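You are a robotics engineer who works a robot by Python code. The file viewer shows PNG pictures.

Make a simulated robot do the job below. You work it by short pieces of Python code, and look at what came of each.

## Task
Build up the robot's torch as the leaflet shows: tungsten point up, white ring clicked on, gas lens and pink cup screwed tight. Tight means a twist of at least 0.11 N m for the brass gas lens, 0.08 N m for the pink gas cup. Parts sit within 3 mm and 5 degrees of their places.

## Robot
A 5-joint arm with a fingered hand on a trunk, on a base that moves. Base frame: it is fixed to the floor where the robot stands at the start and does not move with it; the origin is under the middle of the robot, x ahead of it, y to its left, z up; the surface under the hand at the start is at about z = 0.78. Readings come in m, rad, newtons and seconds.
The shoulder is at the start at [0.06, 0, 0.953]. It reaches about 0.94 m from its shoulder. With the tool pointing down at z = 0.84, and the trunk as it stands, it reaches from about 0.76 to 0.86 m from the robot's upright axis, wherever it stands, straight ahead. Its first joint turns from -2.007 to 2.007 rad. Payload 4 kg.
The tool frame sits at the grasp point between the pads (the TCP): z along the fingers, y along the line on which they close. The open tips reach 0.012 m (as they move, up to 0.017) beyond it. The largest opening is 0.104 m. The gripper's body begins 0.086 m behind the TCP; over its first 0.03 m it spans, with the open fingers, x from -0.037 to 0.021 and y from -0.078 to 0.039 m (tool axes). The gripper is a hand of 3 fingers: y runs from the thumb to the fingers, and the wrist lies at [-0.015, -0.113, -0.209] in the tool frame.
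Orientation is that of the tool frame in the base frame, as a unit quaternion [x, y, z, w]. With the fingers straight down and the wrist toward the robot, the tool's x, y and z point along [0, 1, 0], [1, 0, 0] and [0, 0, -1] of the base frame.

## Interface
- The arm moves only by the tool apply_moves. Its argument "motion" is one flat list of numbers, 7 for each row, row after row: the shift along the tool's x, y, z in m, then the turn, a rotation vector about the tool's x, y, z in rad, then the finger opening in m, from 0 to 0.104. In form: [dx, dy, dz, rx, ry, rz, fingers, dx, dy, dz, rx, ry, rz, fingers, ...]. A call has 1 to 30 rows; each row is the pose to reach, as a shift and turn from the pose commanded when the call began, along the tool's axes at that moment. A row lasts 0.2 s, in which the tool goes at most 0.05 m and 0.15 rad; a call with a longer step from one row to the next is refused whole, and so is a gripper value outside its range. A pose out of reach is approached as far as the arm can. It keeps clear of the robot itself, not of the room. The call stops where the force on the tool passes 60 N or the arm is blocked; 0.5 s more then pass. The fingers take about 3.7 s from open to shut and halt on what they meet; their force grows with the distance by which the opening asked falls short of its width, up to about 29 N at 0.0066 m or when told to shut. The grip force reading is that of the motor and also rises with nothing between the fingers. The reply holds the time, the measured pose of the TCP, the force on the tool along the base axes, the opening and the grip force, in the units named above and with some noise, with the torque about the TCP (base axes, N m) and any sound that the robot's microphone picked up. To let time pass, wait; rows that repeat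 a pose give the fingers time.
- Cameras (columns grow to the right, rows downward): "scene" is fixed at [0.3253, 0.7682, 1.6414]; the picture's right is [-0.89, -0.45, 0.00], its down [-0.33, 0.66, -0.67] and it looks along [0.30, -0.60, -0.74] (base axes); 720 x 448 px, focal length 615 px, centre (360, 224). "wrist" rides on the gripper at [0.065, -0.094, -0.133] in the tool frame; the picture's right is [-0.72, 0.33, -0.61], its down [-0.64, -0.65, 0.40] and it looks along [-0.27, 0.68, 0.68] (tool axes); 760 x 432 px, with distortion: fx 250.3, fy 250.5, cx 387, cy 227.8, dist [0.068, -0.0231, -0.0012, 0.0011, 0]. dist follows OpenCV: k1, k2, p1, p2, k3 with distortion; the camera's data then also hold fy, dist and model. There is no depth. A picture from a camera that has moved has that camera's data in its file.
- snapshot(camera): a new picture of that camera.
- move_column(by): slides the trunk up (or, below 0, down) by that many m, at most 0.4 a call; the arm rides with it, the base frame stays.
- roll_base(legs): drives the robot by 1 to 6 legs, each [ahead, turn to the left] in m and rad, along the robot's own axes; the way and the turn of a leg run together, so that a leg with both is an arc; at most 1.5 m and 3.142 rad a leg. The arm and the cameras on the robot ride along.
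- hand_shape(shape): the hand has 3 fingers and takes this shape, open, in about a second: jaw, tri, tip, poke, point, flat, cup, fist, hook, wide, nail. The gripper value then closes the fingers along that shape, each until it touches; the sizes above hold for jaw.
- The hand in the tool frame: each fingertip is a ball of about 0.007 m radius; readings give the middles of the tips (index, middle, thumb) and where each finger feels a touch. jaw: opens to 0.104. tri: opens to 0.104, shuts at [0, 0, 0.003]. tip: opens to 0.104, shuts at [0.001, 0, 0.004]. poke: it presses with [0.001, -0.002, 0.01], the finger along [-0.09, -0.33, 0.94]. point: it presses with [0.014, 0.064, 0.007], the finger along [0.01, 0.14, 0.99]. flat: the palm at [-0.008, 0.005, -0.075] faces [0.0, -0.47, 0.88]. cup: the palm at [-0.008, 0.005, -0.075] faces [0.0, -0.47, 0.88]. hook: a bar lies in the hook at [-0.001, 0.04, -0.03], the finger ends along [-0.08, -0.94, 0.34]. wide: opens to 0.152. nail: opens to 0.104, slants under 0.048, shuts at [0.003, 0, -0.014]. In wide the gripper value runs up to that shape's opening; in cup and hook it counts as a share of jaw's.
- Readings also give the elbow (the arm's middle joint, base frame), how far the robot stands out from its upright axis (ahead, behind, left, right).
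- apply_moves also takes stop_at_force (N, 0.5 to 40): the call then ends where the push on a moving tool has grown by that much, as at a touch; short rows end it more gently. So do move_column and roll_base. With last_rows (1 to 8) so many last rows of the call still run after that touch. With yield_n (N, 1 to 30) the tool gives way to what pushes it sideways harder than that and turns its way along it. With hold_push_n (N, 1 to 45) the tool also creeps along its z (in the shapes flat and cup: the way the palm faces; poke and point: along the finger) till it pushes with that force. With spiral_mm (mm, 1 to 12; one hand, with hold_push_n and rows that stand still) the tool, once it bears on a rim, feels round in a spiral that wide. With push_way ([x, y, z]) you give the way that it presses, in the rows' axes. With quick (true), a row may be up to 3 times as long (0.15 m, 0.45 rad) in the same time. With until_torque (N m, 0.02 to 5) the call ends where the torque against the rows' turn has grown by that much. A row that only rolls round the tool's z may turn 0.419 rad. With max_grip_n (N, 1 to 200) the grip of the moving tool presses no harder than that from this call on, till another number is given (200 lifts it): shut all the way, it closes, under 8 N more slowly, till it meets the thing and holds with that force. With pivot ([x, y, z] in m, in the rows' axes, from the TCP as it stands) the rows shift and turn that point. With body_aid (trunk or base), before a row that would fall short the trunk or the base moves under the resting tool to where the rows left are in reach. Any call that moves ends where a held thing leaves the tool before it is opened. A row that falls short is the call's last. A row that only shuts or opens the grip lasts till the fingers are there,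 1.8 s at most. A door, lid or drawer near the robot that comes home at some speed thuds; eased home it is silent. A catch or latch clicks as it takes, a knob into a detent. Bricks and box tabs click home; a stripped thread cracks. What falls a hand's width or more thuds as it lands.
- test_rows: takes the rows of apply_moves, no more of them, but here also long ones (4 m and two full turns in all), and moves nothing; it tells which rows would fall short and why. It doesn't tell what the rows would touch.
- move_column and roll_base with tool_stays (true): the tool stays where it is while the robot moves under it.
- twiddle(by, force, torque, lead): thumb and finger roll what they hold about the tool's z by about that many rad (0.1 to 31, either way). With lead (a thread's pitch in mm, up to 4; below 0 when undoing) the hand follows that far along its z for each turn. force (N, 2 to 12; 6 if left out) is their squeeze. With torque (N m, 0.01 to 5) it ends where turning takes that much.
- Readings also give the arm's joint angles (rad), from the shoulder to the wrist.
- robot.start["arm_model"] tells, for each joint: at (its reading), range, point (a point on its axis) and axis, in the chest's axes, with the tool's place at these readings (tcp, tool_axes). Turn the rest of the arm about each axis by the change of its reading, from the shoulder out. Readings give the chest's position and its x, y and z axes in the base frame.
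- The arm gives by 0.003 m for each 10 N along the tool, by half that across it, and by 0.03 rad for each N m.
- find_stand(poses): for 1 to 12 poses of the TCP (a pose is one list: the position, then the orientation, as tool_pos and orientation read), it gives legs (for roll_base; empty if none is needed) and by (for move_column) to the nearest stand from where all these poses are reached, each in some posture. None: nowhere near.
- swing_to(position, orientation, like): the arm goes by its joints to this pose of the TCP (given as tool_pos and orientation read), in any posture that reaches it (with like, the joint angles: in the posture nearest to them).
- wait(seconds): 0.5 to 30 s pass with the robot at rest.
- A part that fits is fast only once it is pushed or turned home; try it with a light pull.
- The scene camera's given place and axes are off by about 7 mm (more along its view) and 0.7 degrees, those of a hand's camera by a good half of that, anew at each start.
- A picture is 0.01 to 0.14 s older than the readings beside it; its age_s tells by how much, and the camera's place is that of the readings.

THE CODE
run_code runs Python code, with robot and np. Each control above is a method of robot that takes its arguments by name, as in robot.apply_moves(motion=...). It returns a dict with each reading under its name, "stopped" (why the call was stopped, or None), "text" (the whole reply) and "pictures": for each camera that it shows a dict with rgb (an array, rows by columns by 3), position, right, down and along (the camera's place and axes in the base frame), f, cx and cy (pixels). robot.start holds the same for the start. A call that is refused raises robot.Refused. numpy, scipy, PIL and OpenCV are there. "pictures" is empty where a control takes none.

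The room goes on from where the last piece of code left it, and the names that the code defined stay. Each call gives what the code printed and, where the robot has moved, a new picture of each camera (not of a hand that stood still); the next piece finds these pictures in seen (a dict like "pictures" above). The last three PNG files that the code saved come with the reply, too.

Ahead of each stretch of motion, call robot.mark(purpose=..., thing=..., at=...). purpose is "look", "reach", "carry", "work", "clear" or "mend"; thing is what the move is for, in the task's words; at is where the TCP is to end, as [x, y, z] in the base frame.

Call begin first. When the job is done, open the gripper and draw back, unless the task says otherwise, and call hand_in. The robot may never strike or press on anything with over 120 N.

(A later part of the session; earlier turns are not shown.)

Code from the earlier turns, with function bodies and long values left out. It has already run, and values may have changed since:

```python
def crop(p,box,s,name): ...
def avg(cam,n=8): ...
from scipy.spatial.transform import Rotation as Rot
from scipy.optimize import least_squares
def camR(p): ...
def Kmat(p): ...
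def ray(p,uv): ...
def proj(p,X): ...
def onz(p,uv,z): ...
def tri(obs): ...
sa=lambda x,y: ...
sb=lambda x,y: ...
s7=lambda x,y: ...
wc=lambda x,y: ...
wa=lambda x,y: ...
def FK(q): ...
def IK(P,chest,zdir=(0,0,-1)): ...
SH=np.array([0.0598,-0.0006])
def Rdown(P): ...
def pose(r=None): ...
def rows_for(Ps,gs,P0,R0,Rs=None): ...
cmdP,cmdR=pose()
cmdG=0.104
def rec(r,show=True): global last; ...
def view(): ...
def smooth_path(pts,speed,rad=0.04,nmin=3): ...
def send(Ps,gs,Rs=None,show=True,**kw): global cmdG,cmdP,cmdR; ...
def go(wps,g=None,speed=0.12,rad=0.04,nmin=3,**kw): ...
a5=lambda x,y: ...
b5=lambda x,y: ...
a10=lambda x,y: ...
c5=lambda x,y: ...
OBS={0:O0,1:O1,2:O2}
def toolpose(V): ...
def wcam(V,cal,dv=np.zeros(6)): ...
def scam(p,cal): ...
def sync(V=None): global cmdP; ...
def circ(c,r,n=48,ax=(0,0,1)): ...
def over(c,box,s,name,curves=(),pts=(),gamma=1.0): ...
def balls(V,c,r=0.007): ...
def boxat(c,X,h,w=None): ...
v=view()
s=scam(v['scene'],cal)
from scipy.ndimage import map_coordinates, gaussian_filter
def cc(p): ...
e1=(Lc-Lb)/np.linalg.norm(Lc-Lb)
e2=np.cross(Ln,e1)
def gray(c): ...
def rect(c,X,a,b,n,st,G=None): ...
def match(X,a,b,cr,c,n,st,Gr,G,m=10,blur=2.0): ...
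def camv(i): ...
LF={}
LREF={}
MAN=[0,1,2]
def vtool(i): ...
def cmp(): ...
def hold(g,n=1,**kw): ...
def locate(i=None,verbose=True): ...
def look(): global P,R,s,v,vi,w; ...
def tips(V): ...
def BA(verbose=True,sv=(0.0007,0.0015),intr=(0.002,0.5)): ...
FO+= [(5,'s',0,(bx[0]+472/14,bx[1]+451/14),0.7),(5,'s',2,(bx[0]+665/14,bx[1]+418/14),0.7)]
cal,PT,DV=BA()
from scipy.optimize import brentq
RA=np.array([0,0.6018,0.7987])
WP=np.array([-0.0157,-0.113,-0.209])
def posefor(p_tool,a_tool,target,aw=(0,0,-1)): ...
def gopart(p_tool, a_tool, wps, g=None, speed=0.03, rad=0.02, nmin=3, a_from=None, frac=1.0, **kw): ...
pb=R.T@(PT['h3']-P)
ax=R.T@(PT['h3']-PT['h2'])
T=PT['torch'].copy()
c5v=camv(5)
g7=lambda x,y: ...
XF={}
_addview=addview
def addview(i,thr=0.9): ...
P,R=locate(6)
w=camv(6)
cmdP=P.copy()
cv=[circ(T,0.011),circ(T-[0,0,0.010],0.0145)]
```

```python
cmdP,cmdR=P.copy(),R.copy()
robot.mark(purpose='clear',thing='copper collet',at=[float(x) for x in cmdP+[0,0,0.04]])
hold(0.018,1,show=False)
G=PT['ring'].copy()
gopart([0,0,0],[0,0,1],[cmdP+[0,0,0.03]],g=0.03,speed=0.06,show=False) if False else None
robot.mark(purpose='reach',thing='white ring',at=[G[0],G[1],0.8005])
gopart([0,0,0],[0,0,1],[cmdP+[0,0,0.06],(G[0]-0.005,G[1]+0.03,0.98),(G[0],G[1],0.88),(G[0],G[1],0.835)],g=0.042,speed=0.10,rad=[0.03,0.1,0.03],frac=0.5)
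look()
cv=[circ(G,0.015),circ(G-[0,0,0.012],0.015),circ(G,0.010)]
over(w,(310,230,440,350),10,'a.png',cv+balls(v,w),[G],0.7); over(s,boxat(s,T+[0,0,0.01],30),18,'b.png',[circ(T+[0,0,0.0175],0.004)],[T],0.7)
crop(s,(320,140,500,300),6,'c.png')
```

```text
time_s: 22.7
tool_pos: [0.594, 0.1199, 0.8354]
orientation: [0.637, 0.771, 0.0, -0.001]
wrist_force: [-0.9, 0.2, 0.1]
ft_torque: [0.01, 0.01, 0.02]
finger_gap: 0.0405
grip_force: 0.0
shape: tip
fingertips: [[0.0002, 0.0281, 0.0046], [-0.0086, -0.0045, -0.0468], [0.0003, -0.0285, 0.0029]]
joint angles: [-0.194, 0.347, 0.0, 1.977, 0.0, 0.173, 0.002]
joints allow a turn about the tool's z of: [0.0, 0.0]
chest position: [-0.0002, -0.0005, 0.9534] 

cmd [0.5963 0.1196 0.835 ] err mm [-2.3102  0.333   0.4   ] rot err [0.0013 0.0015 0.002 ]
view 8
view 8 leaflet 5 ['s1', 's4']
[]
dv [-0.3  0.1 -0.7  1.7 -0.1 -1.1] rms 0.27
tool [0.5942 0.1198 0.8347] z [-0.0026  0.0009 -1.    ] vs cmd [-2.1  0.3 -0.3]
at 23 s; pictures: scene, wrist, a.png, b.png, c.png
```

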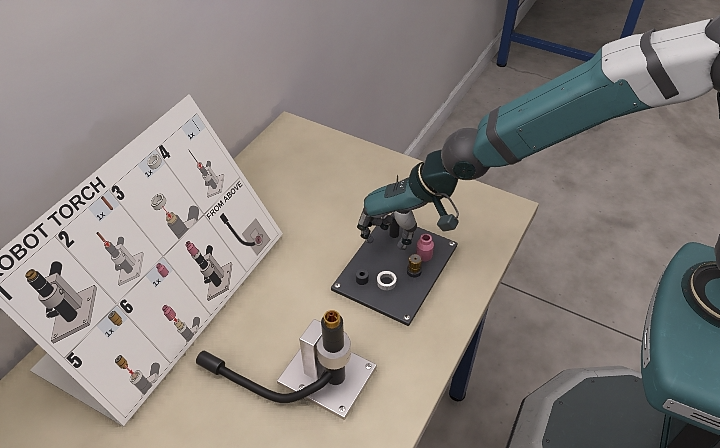

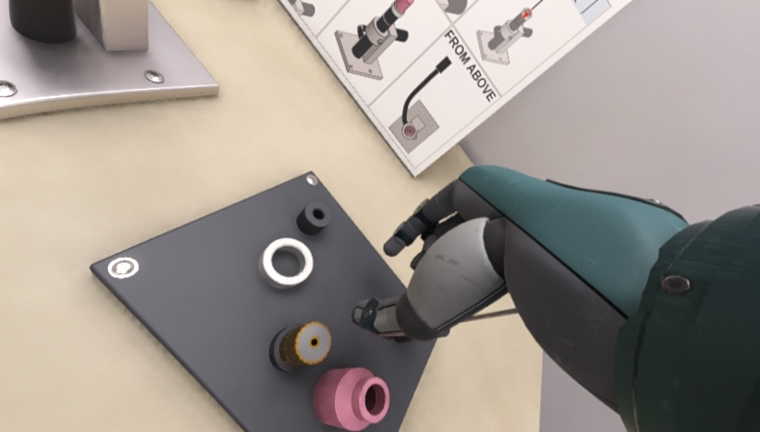

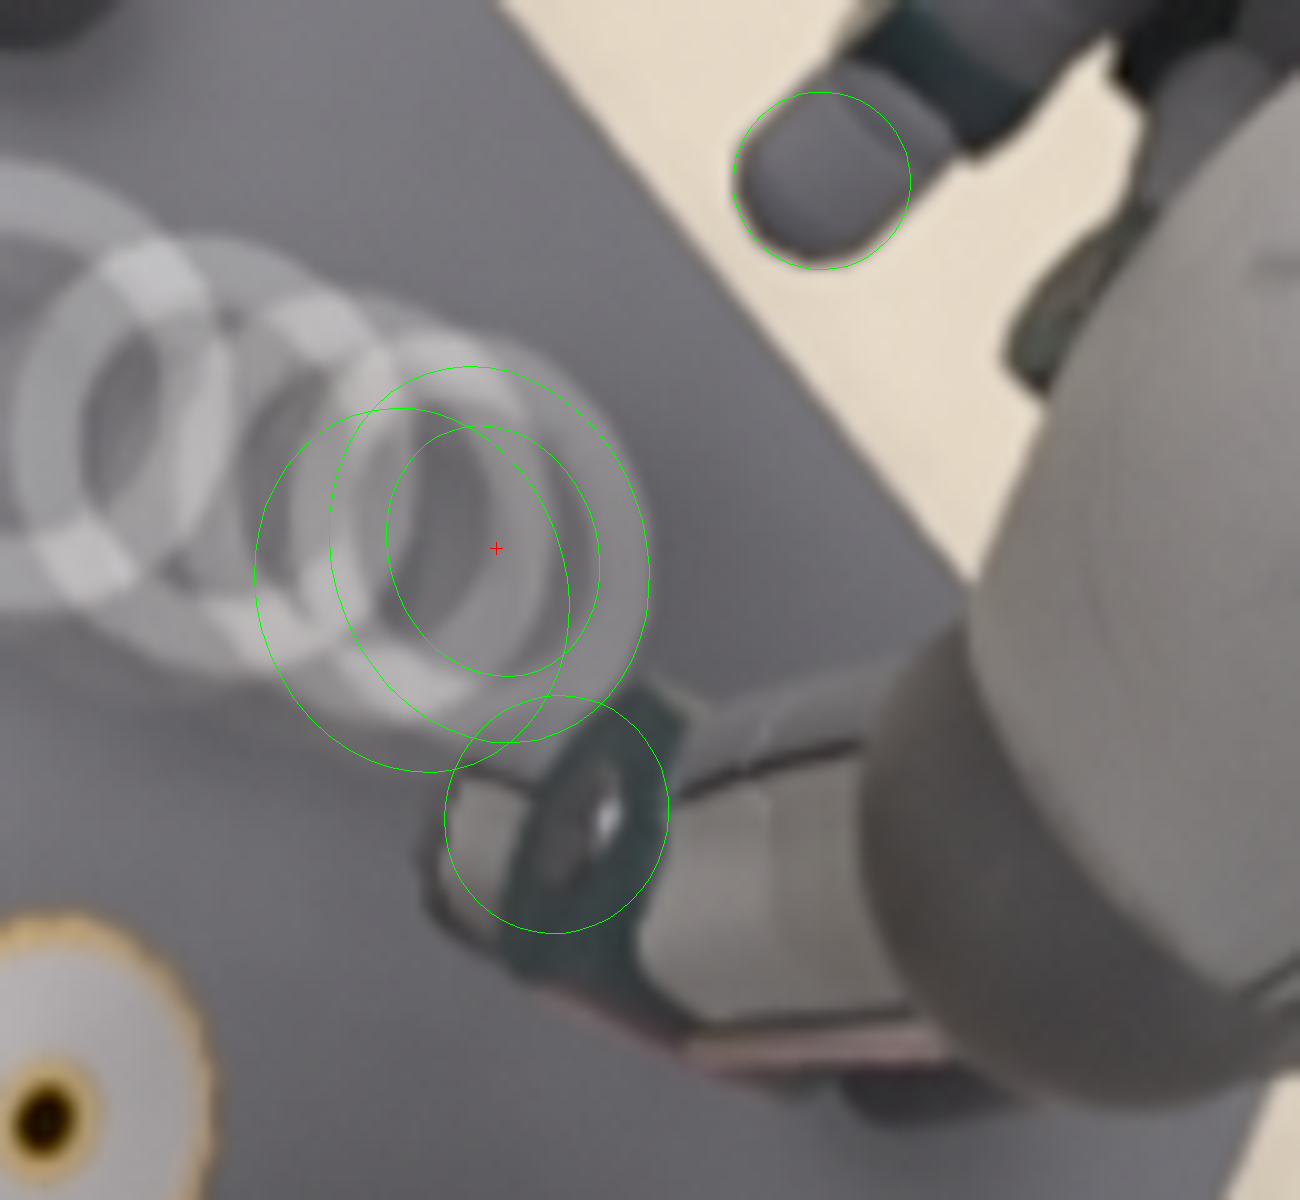

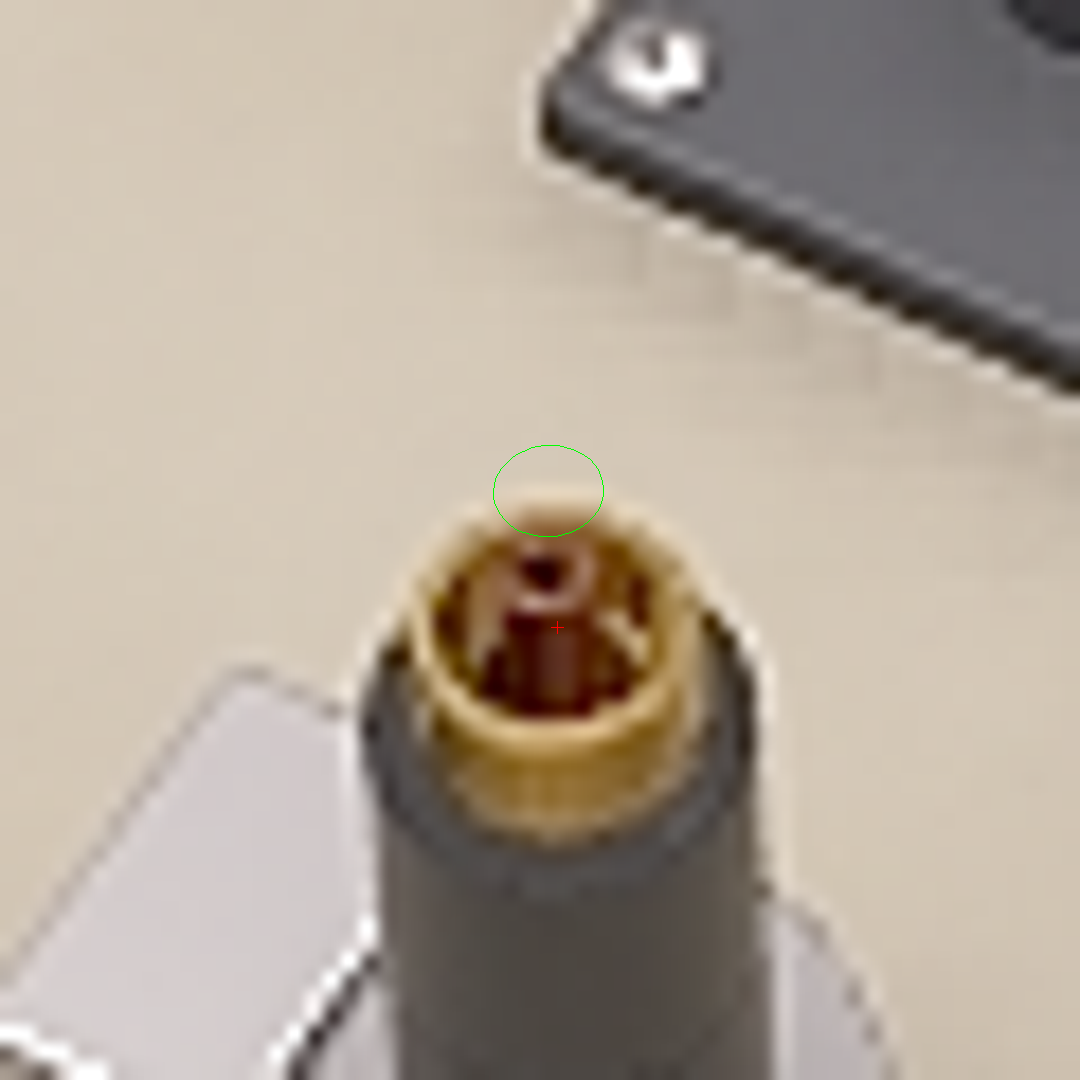

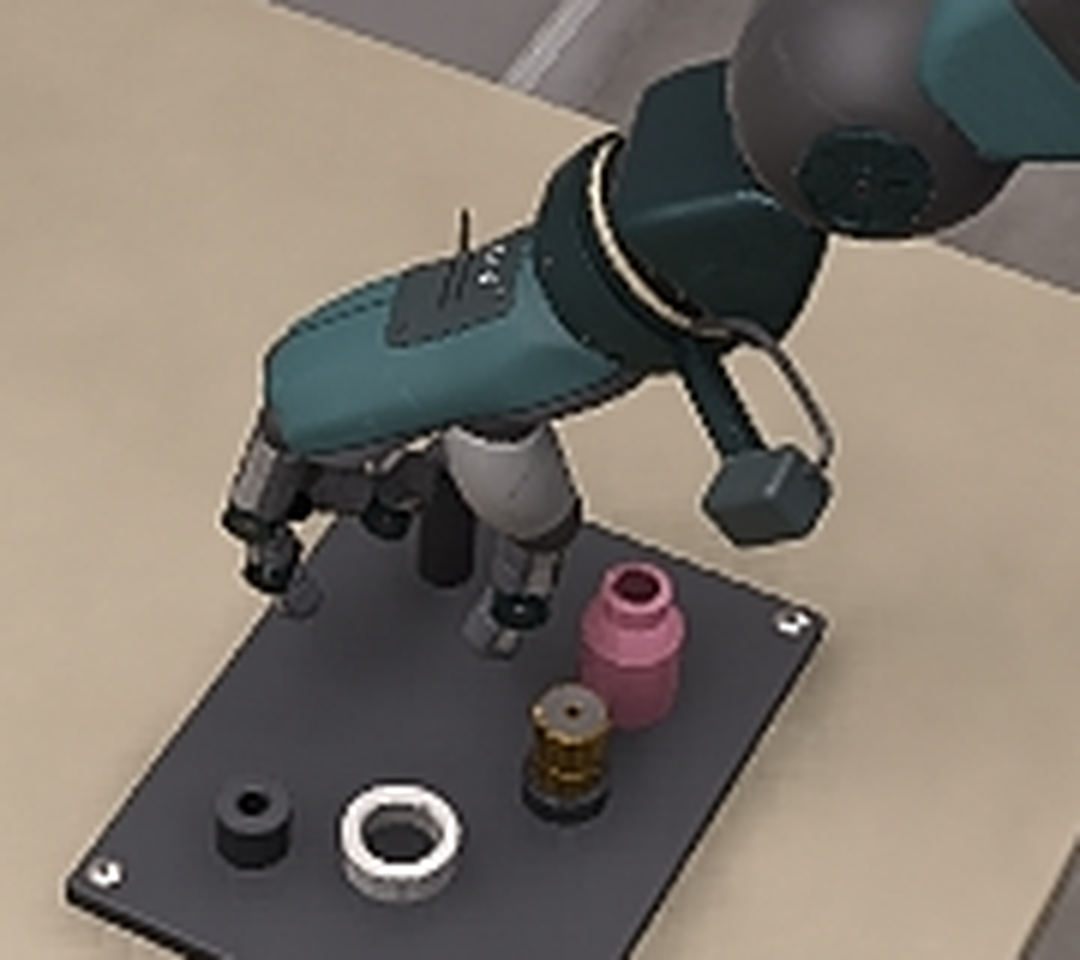

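```python
a=robot.snapshot(camera='wrist')['pictures']['wrist']['rgb'].astype(float)
look()
b=robot.snapshot(camera='wrist')['pictures']['wrist']['rgb'].astype(float)
print('change',np.abs(gaussian_filter(a.mean(2)-b.mean(2),1.5)).max())
G,e=tri([(w,(287.5,261.5)),(s,(320+401/6,140+833/6))]); print(G,e,onz(w,(287.5,261.5),0.8005))
G=onz(w,(287.5,261.5),0.8005)
cv=[circ(G,0.015),circ(G-[0,0,0.012],0.015),circ(G,0.010)]
over(w,(240,190,350,300),10,'a.png',cv,[G],0.7)
L_,C_=PT['lens'],PT['cup']
over(w,(260,310,400,432),9,'b.png',[circ(L_,0.01),circ(C_,0.009),circ(C_-[0,0,0.048],0.0135)],[L_,C_],0.7)
over(s,boxat(s,G,30),18,'c.png',cv,[G],0.7)
```

```text
view 9
view 9 leaflet 5 ['s1', 's4']
[]
dv [-0.3  0.  -0.7  1.8  0.1 -1. ] rms 0.27
tool [0.5942 0.1199 0.8349] z [-0.0021  0.0009 -1.    ] vs cmd [-2.1  0.3 -0.1]
change 4.205318819283814
[0.5677 0.1699 0.8002] [0.0006, 0.0006] [0.5669 0.17   0.8005]
at 23 s; pictures: a.png, b.png, c.png
```

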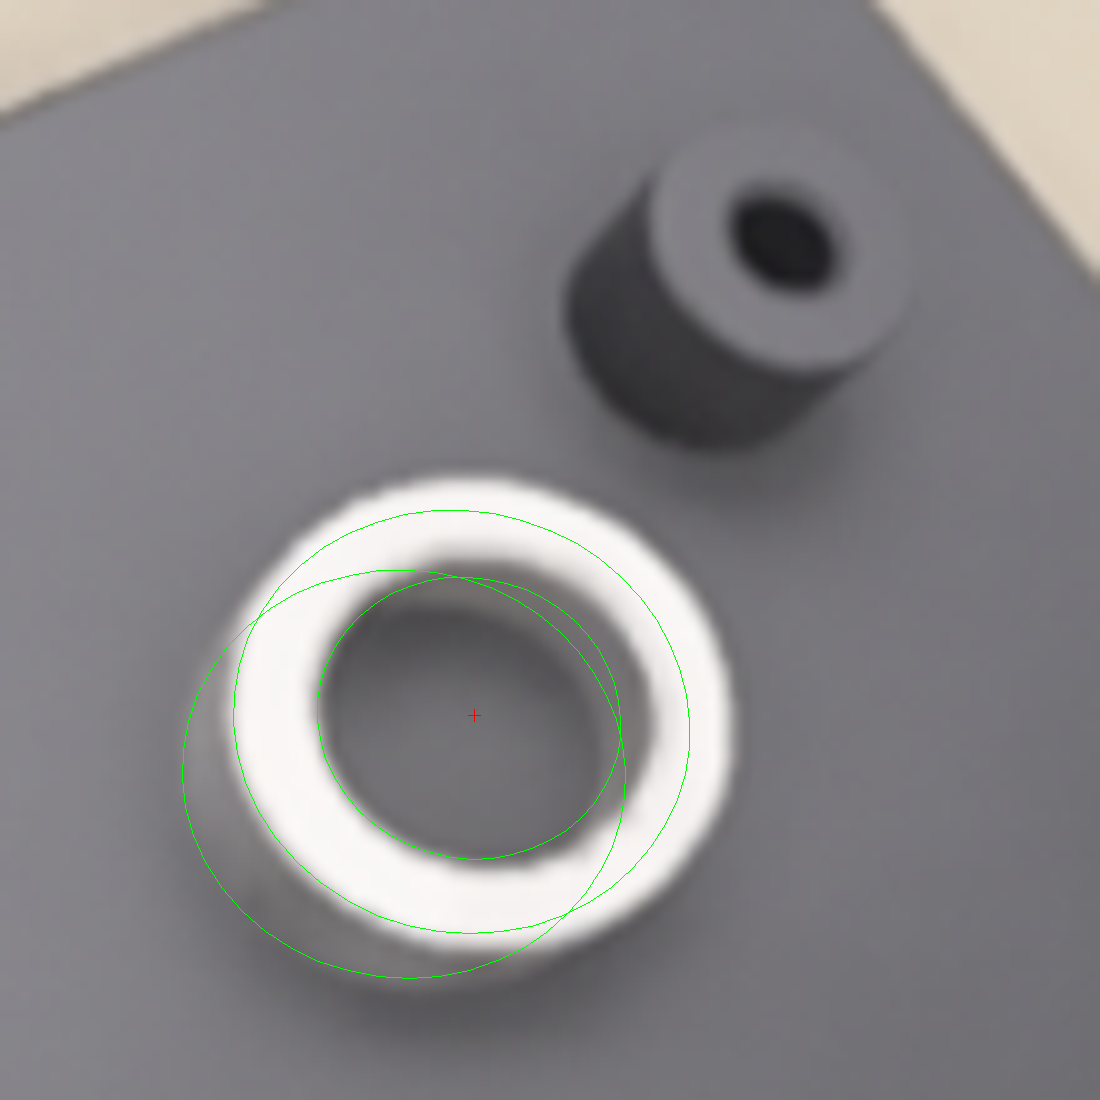

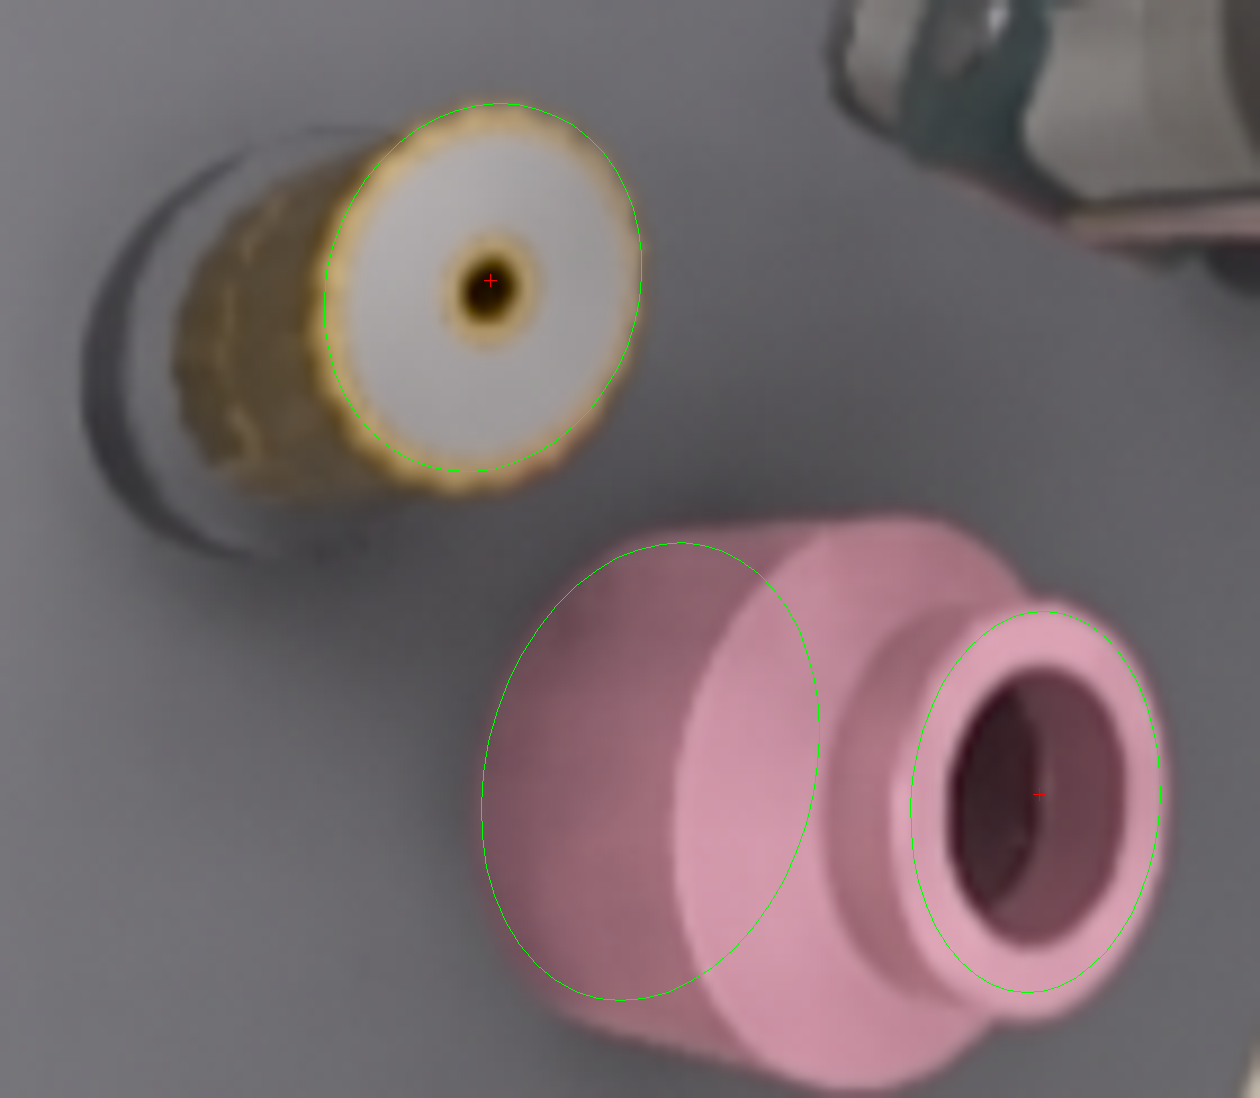

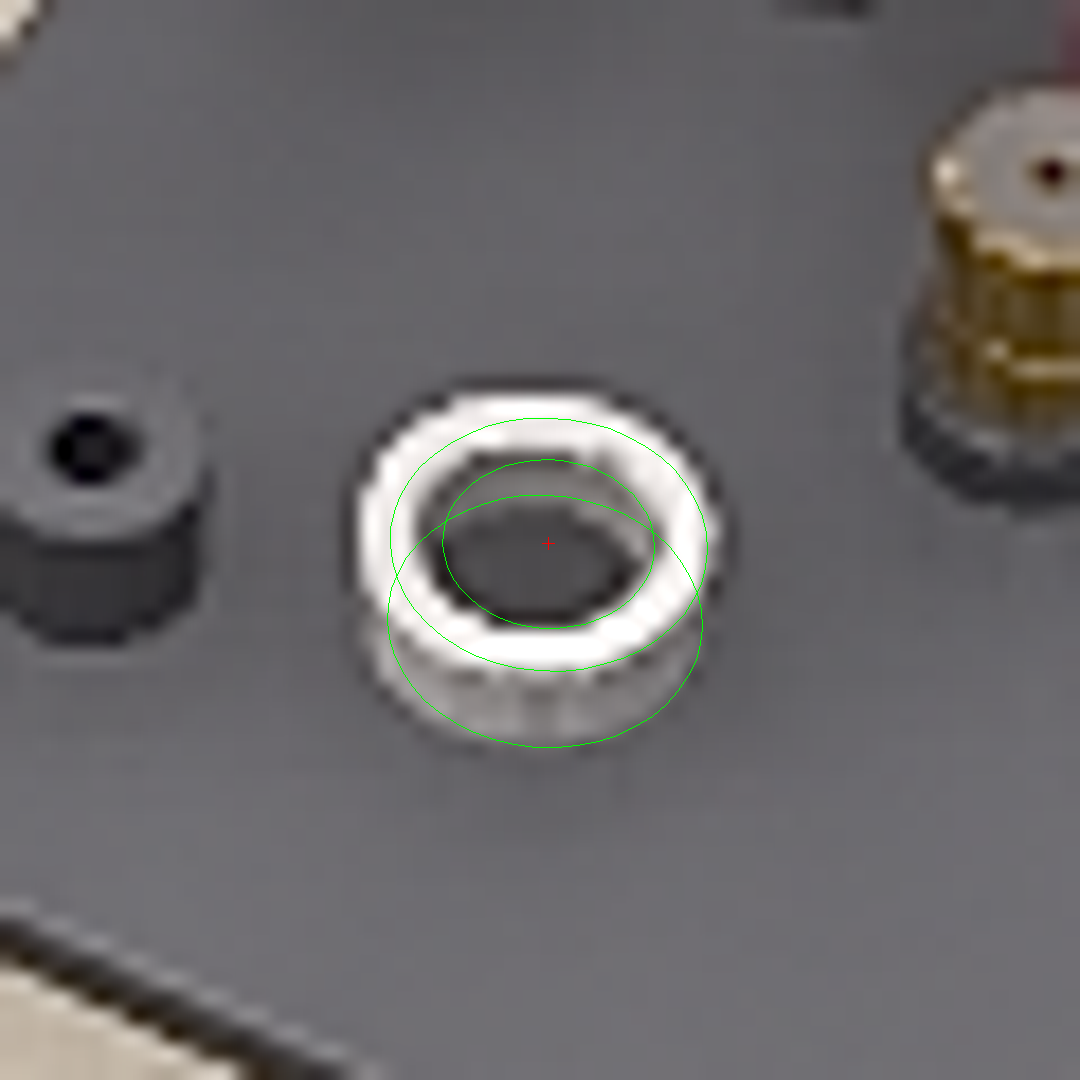

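```python
def fit_circle(c,C,r,sign=1,rng=0.003,ax=(0,0,1),mask=None,chan=None):
    G_=gray(c) if chan is None else chan; out=[]
    for X in circ(C,r,61,ax)[:-1]:
        d=(X-C)/r; t=np.linspace(-rng,rng,61); uv=proj(c,X+t[:,None]*d)
        pr=gaussian_filter(map_coordinates(G_,[uv[:,1]-.5,uv[:,0]-.5],order=3),2); g=-sign*np.gradient(pr); k=g.argmax()
        if 2<k<58: out.append(uv[k])
    return np.array(out)
def circle_on(c,uv,z):
    Q=np.array([onz(c,u,z)[:2] for u in uv]); s_=least_squares(lambda x:np.linalg.norm(Q-x[:2],axis=1)-x[2],np.r_[Q.mean(0),0.01],loss='soft_l1',f_scale=0.0002); return s_.x,np.median(np.abs(s_.fun))
OBS.pop(8,None)
OBS[9]['lens']=(260+489/9,310+290/9); OBS[9]['cup']=(260+1038/9,310+800/9)
FO.append((9,'w',0,(310+820/10,230+179/10),0.7)); MAN.append(9)
cal,PT2,DV=BA(False); PT.update(PT2); w=camv(9); s=scam(v['scene'],cal); P,R=vtool(9); print(P)
for k in ['ring','lens','cup','torch','wtip','whold','collet','s1','s4']: print(k,PT[k])
zr=PT['ring'][2]; G=np.array([0.5682,0.1697,zr])
for c in (w,s): print(circle_on(c,fit_circle(c,G,0.0165),zr))
G[:2]=circle_on(w,fit_circle(w,G,0.0165),zr)[0][:2]
def handcaps(g):
    h=g/2+0.008
    return [((0,-h,0.003),(0,-h-0.008,-0.012),0.008),((0,-h-0.008,-0.012),(0,-0.037,-0.04),0.0115),((0,-0.037,-0.05),(0,-0.03,-0.085),0.017),((0,h,0.004),(0.002,h+0.010,-0.008),0.007),((0.002,h+0.010,-0.008),(0.004,h+0.016,-0.03),0.0095),((0.004,h+0.016,-0.03),(0.008,0.035,-0.075),0.011),((-0.015,0.035,-0.075),(-0.012,0.02,-0.035),0.011),((-0.012,0.02,-0.035),(-0.009,-0.004,-0.04),0.01),((-0.006,0.02,-0.09),(-0.0157,-0.05,-0.125),0.028),((-0.0157,-0.06,-0.14),(-0.0157,-0.113,-0.209),0.04),((0.066,-0.1,-0.14),(0.066,-0.1,-0.14),0.025)]
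def clear(P,R,g,obst):
    out={}
    for k,(c,r,zt) in obst.items():
        m=9
        for a,b,rr in handcaps(g):
            X=P+np.linspace(a,b,12)@R.T; dr=np.maximum(np.linalg.norm(X[:,:2]-c[:2],axis=1)-r,0); dz=np.maximum(X[:,2]-zt,0); m=min(m,(np.hypot(dr,dz)-rr).min())
        out[k]=round(m*1e3,1)
    return out
OB={'holder':(PT['collet'],0.0115,0.805),'lens':(PT['lens'],0.0108,PT['lens'][2]),'cup':(PT['cup'],0.015,PT['cup'][2]),'W':(PT['wtip'],0.002,PT['wtip'][2]),'Wh':(PT['whold'],0.009,PT['whold'][2])}
pp=np.array([0.0003,0,0.0037])
for be in [0,15,20,25,30,-25]:
    a=np.array([-np.sin(np.radians(be)),-0.01,np.cos(np.radians(be))]); Pq,Rq=posefor(pp,a,np.r_[G[:2],0.7972])
    print(be,np.degrees(np.arctan2(Rq[1,1],Rq[0,1])).round(1),clear(Pq,Rq,0.042,OB),robot.test_rows(motion=rows_for([Pq],[0.04],P,cmdR,[Rq]))['text'].split('\n')[0])
```

```text
[0.5945 0.1199 0.835 ]
ring [0.5965 0.1195 0.8003]
lens [0.5354 0.1269 0.8248]
cup [0.5337 0.0843 0.8361]
torch [0.5642 0.366  0.9506]
wtip [0.6016 0.063  0.9395]
whold [0.6021 0.0628 0.8387]
collet [0.6089 0.1829 0.8383]
s1 [0.6416 0.2121 0.79  ]
s4 [0.5096 0.2198 0.7903]
(array([0.5689, 0.1697, 0.0167]), np.float64(5.323420501046616e-05))
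(array([0.5691, 0.1694, 0.0167]), np.float64(0.0001680780643559185))
0 16.8 {'holder': np.float64(-7.0), 'lens': np.float64(9.6), 'cup': np.float64(44.0), 'W': np.float64(71.7), 'Wh': np.float64(81.4)} every row is in reach
15 -3.4 {'holder': np.float64(-2.5), 'lens': np.float64(14.3), 'cup': np.float64(42.7), 'W': np.float64(46.8), 'Wh': np.float64(55.1)} every row is in reach
20 -9.2 {'holder': np.float64(1.7), 'lens': np.float64(13.2), 'cup': np.float64(37.7), 'W': np.float64(39.0), 'Wh': np.float64(47.1)} every row is in reach
25 -14.3 {'holder': np.float64(5.2), 'lens': np.float64(9.7), 'cup': np.float64(29.5), 'W': np.float64(33.3), 'Wh': np.float64(39.9)} every row is in reach
30 -18.8 {'holder': np.float64(7.4), 'lens': np.float64(5.6), 'cup': np.float64(21.1), 'W': np.float64(29.8), 'Wh': np.float64(33.7)} every row is in reach
-25 48.6 {'holder': np.float64(3.6), 'lens': np.float64(-2.7), 'cup': np.float64(35.5), 'W': np.float64(89.5), 'Wh': np.float64(83.0)} every row is in reach
at 23 s; pictures: scene, wrist
```

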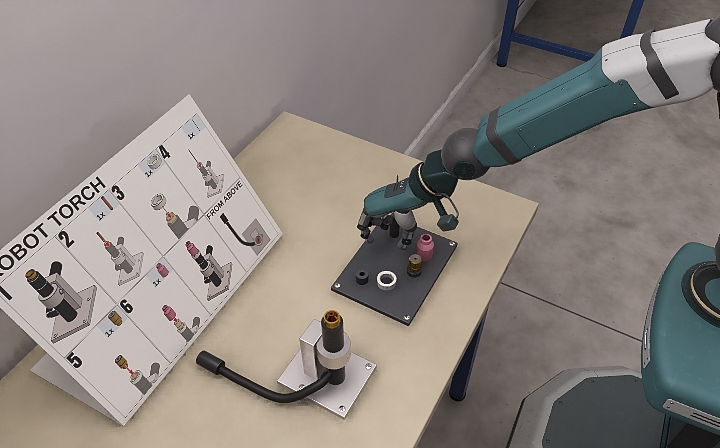

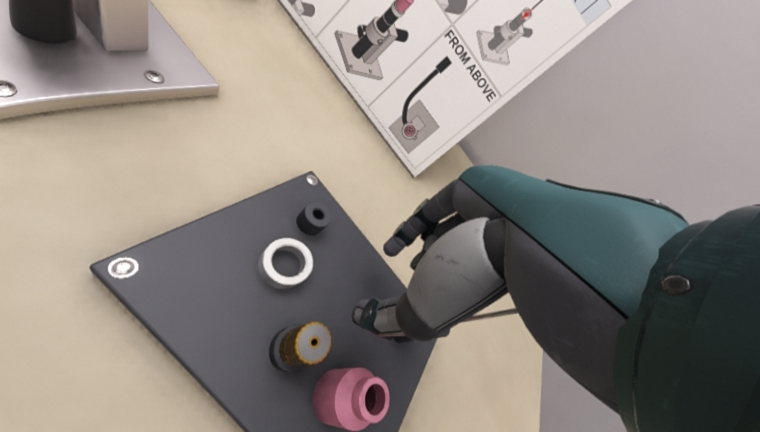

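```python
def planpart(p_tool,a_tool,wps,speed=0.03,rad=0.02,nmin=3,frac=1.0,f0=0.0):
    p_tool=np.array(p_tool,float); a1=np.array(a_tool,float)/np.linalg.norm(a_tool); a0=cmdR.T@np.array([0,0,-1.])
    Xs,u=smooth_path([cmdP+cmdR@p_tool]+list(wps),speed,rad,nmin)
    return [posefor(p_tool,a0+(a1-a0)*np.clip((uu-f0)/(frac-f0),0,1),X) for X,uu in zip(Xs,u)]
def minclear(PR,g,OB):
    cs=[clear(p,r,g,OB) for p,r in PR]; return {k:float(min(c[k] for c in cs)) for k in OB}
def run(PR,g=None,**kw): return send([p for p,_ in PR],[cmdG if g is None else g]*len(PR),[r for _,r in PR],**kw)
cmdP=P.copy()
be=np.radians(24); aR=np.array([-np.sin(be),-0.01,np.cos(be)])
PR=planpart(pp,aR,[(G[0]+0.004,G[1],0.850),(G[0],G[1],0.815)],speed=0.045,rad=0.025,frac=0.95)
mc=minclear(PR,0.043,OB); print(mc,len(PR))
if min(mc.values())>3:
    robot.mark(purpose='reach',thing='white ring',at=[G[0],G[1],0.8005])
    run(PR,0.042); look()
    cv=[circ(G,0.0167),circ(G-[0,0,0.012],0.0167)]
    over(w,(320,230,440,350),10,'a.png',cv+balls(v,w),[G],0.7); over(s,boxat(s,G+[0,0,0.02],45),12,'b.png',cv+balls(v,s),[G],0.7)
    print('pinch',P+R@pp-G,[t for t in tips(v)])
```

```text
{'holder': 8.2, 'lens': 10.2, 'cup': 15.7, 'W': 19.3, 'Wh': 43.5} 9
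time_s: 25.3
tool_pos: [0.5696, 0.168, 0.8179]
orientation: [0.766, 0.609, 0.166, -0.123]
wrist_force: [0.8, -0.3, 0.0]
ft_torque: [-0.02, 0.01, 0.0]
finger_gap: 0.0405
grip_force: 0.1
shape: tip
fingertips: [[0.0002, 0.0281, 0.0046], [-0.0086, -0.0045, -0.0468], [0.0003, -0.0285, 0.0029]]
joint angles: [-0.258, 0.325, 0.0, 2.171, 0.0, -0.119, 0.628]
joints allow a turn about the tool's z of: [0.0, 0.0]
chest position: [-0.0002, -0.0005, 0.9534] 

cmd [0.5684 0.168  0.8183] err mm [ 1.1595  0.0227 -0.3579] rot err [-0.0024 -0.0029 -0.0038]
view 10
view 10 leaflet 9 ['s1', 's4']
[]
dv [ 0.6  0.7 -0.3 -0.2  1.3 -2. ] rms 0.14
tool [0.5692 0.1668 0.8181] z [ 0.1022  0.3914 -0.9145] vs cmd [ 0.7 -1.2 -0.2]
pinch [ 0.0007 -0.0012  0.0145] [array([0.597 , 0.1623, 0.8143]), array([0.5418, 0.1747, 0.8152])]
at 25 s; pictures: scene, wrist, a.png, b.png
```

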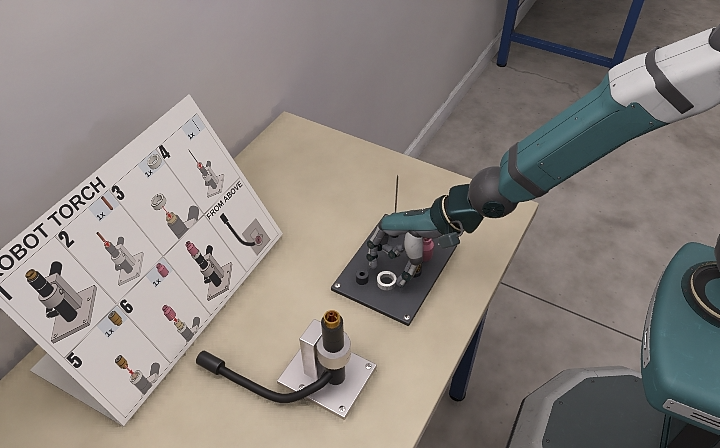

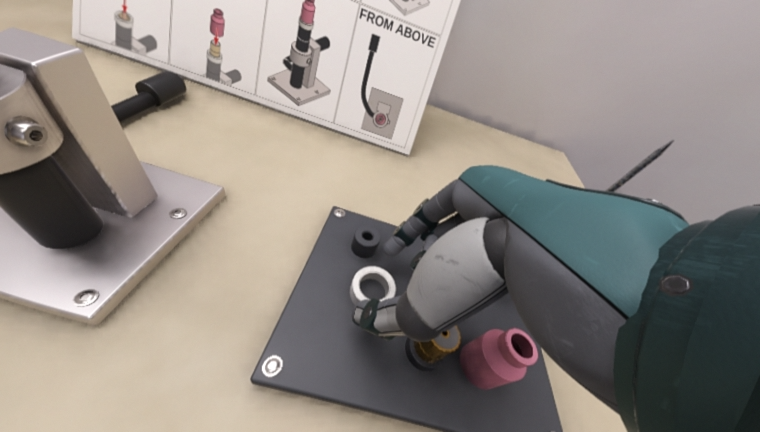

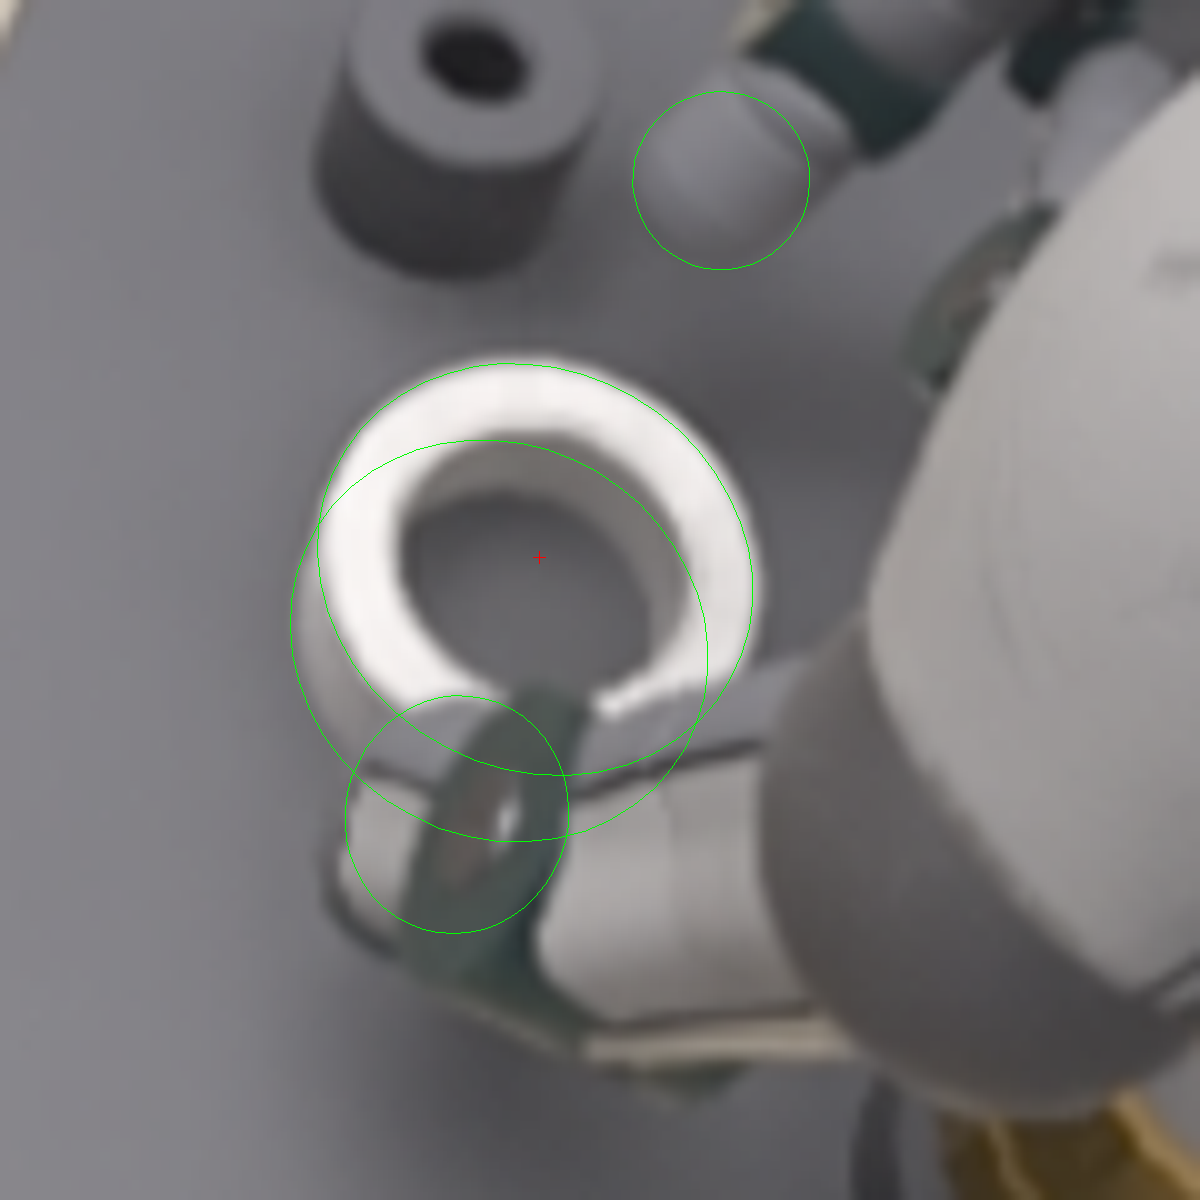

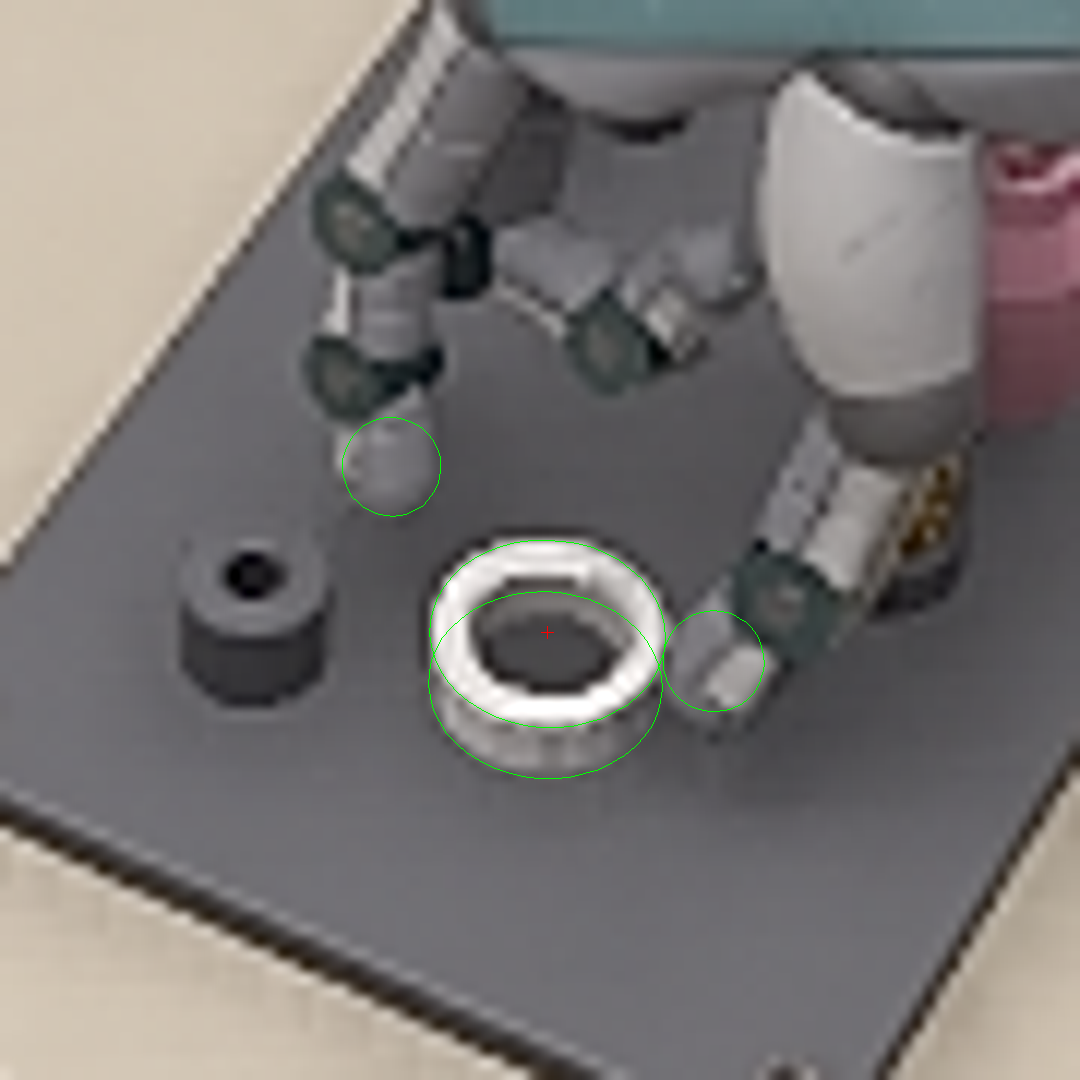

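```python
cmdP=P.copy()
run(planpart(pp,aR,[(G[0],G[1]-0.0002,0.7972)],speed=0.02),stop_at_force=3)
look(); print('pinch',P+R@pp-G,[t for t in tips(v)])
d=P+R@pp-G
if np.hypot(*d[:2])<0.0015 and d[2]<-0.0015:
    cmdP=P.copy(); hold(0.0,2,max_grip_n=14); look()
cv=[circ(G,0.0167),circ(G-[0,0,0.012],0.0167)]
over(w,(320,230,440,350),10,'a.png',cv+balls(v,w),[G],0.7); over(s,boxat(s,G+[0,0,0.02],45),12,'b.png',cv+balls(v,s),[G],0.7)
```

```text
time_s: 27.0
tool_pos: [0.5692, 0.1695, 0.8031]
orientation: [0.765, 0.609, 0.165, -0.124]
wrist_force: [0.6, 0.5, 0.6]
ft_torque: [-0.01, 0.05, -0.01]
finger_gap: 0.0406
grip_force: 0.1
shape: tip
fingertips: [[0.0002, 0.0281, 0.0046], [-0.0086, -0.0045, -0.0468], [0.0003, -0.0285, 0.0029]]
touch: [-, -, [-0.0064, -0.0315, 0.011]]
joint angles: [-0.26, 0.361, 0.0, 2.176, 0.0, -0.159, 0.628]
joints allow a turn about the tool's z of: [0.0, 0.0]
chest position: [-0.0002, -0.0005, 0.9533]
stopped in row 5: the force on the tool changed by as much as was asked; the commanded pose now lies on the row's line, as far along as the tool got 

cmd [0.5692 0.1695 0.8031] err mm [0. 0. 0.] rot err [0. 0. 0.]
view 11
view 11 leaflet 7 ['s1', 's4']
[]
dv [ 0.6  0.2 -0.2 -0.1  0.1 -2.6] rms 0.16
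tool [0.5686 0.1683 0.803 ] z [ 0.1011  0.392  -0.9144] vs cmd [-0.6 -1.2 -0.1]
pinch [ 0.0002  0.0003 -0.0006] [array([0.5965, 0.1639, 0.7991]), array([0.5412, 0.1761, 0.8001])]
at 27 s; pictures: scene, wrist, a.png, b.png
```

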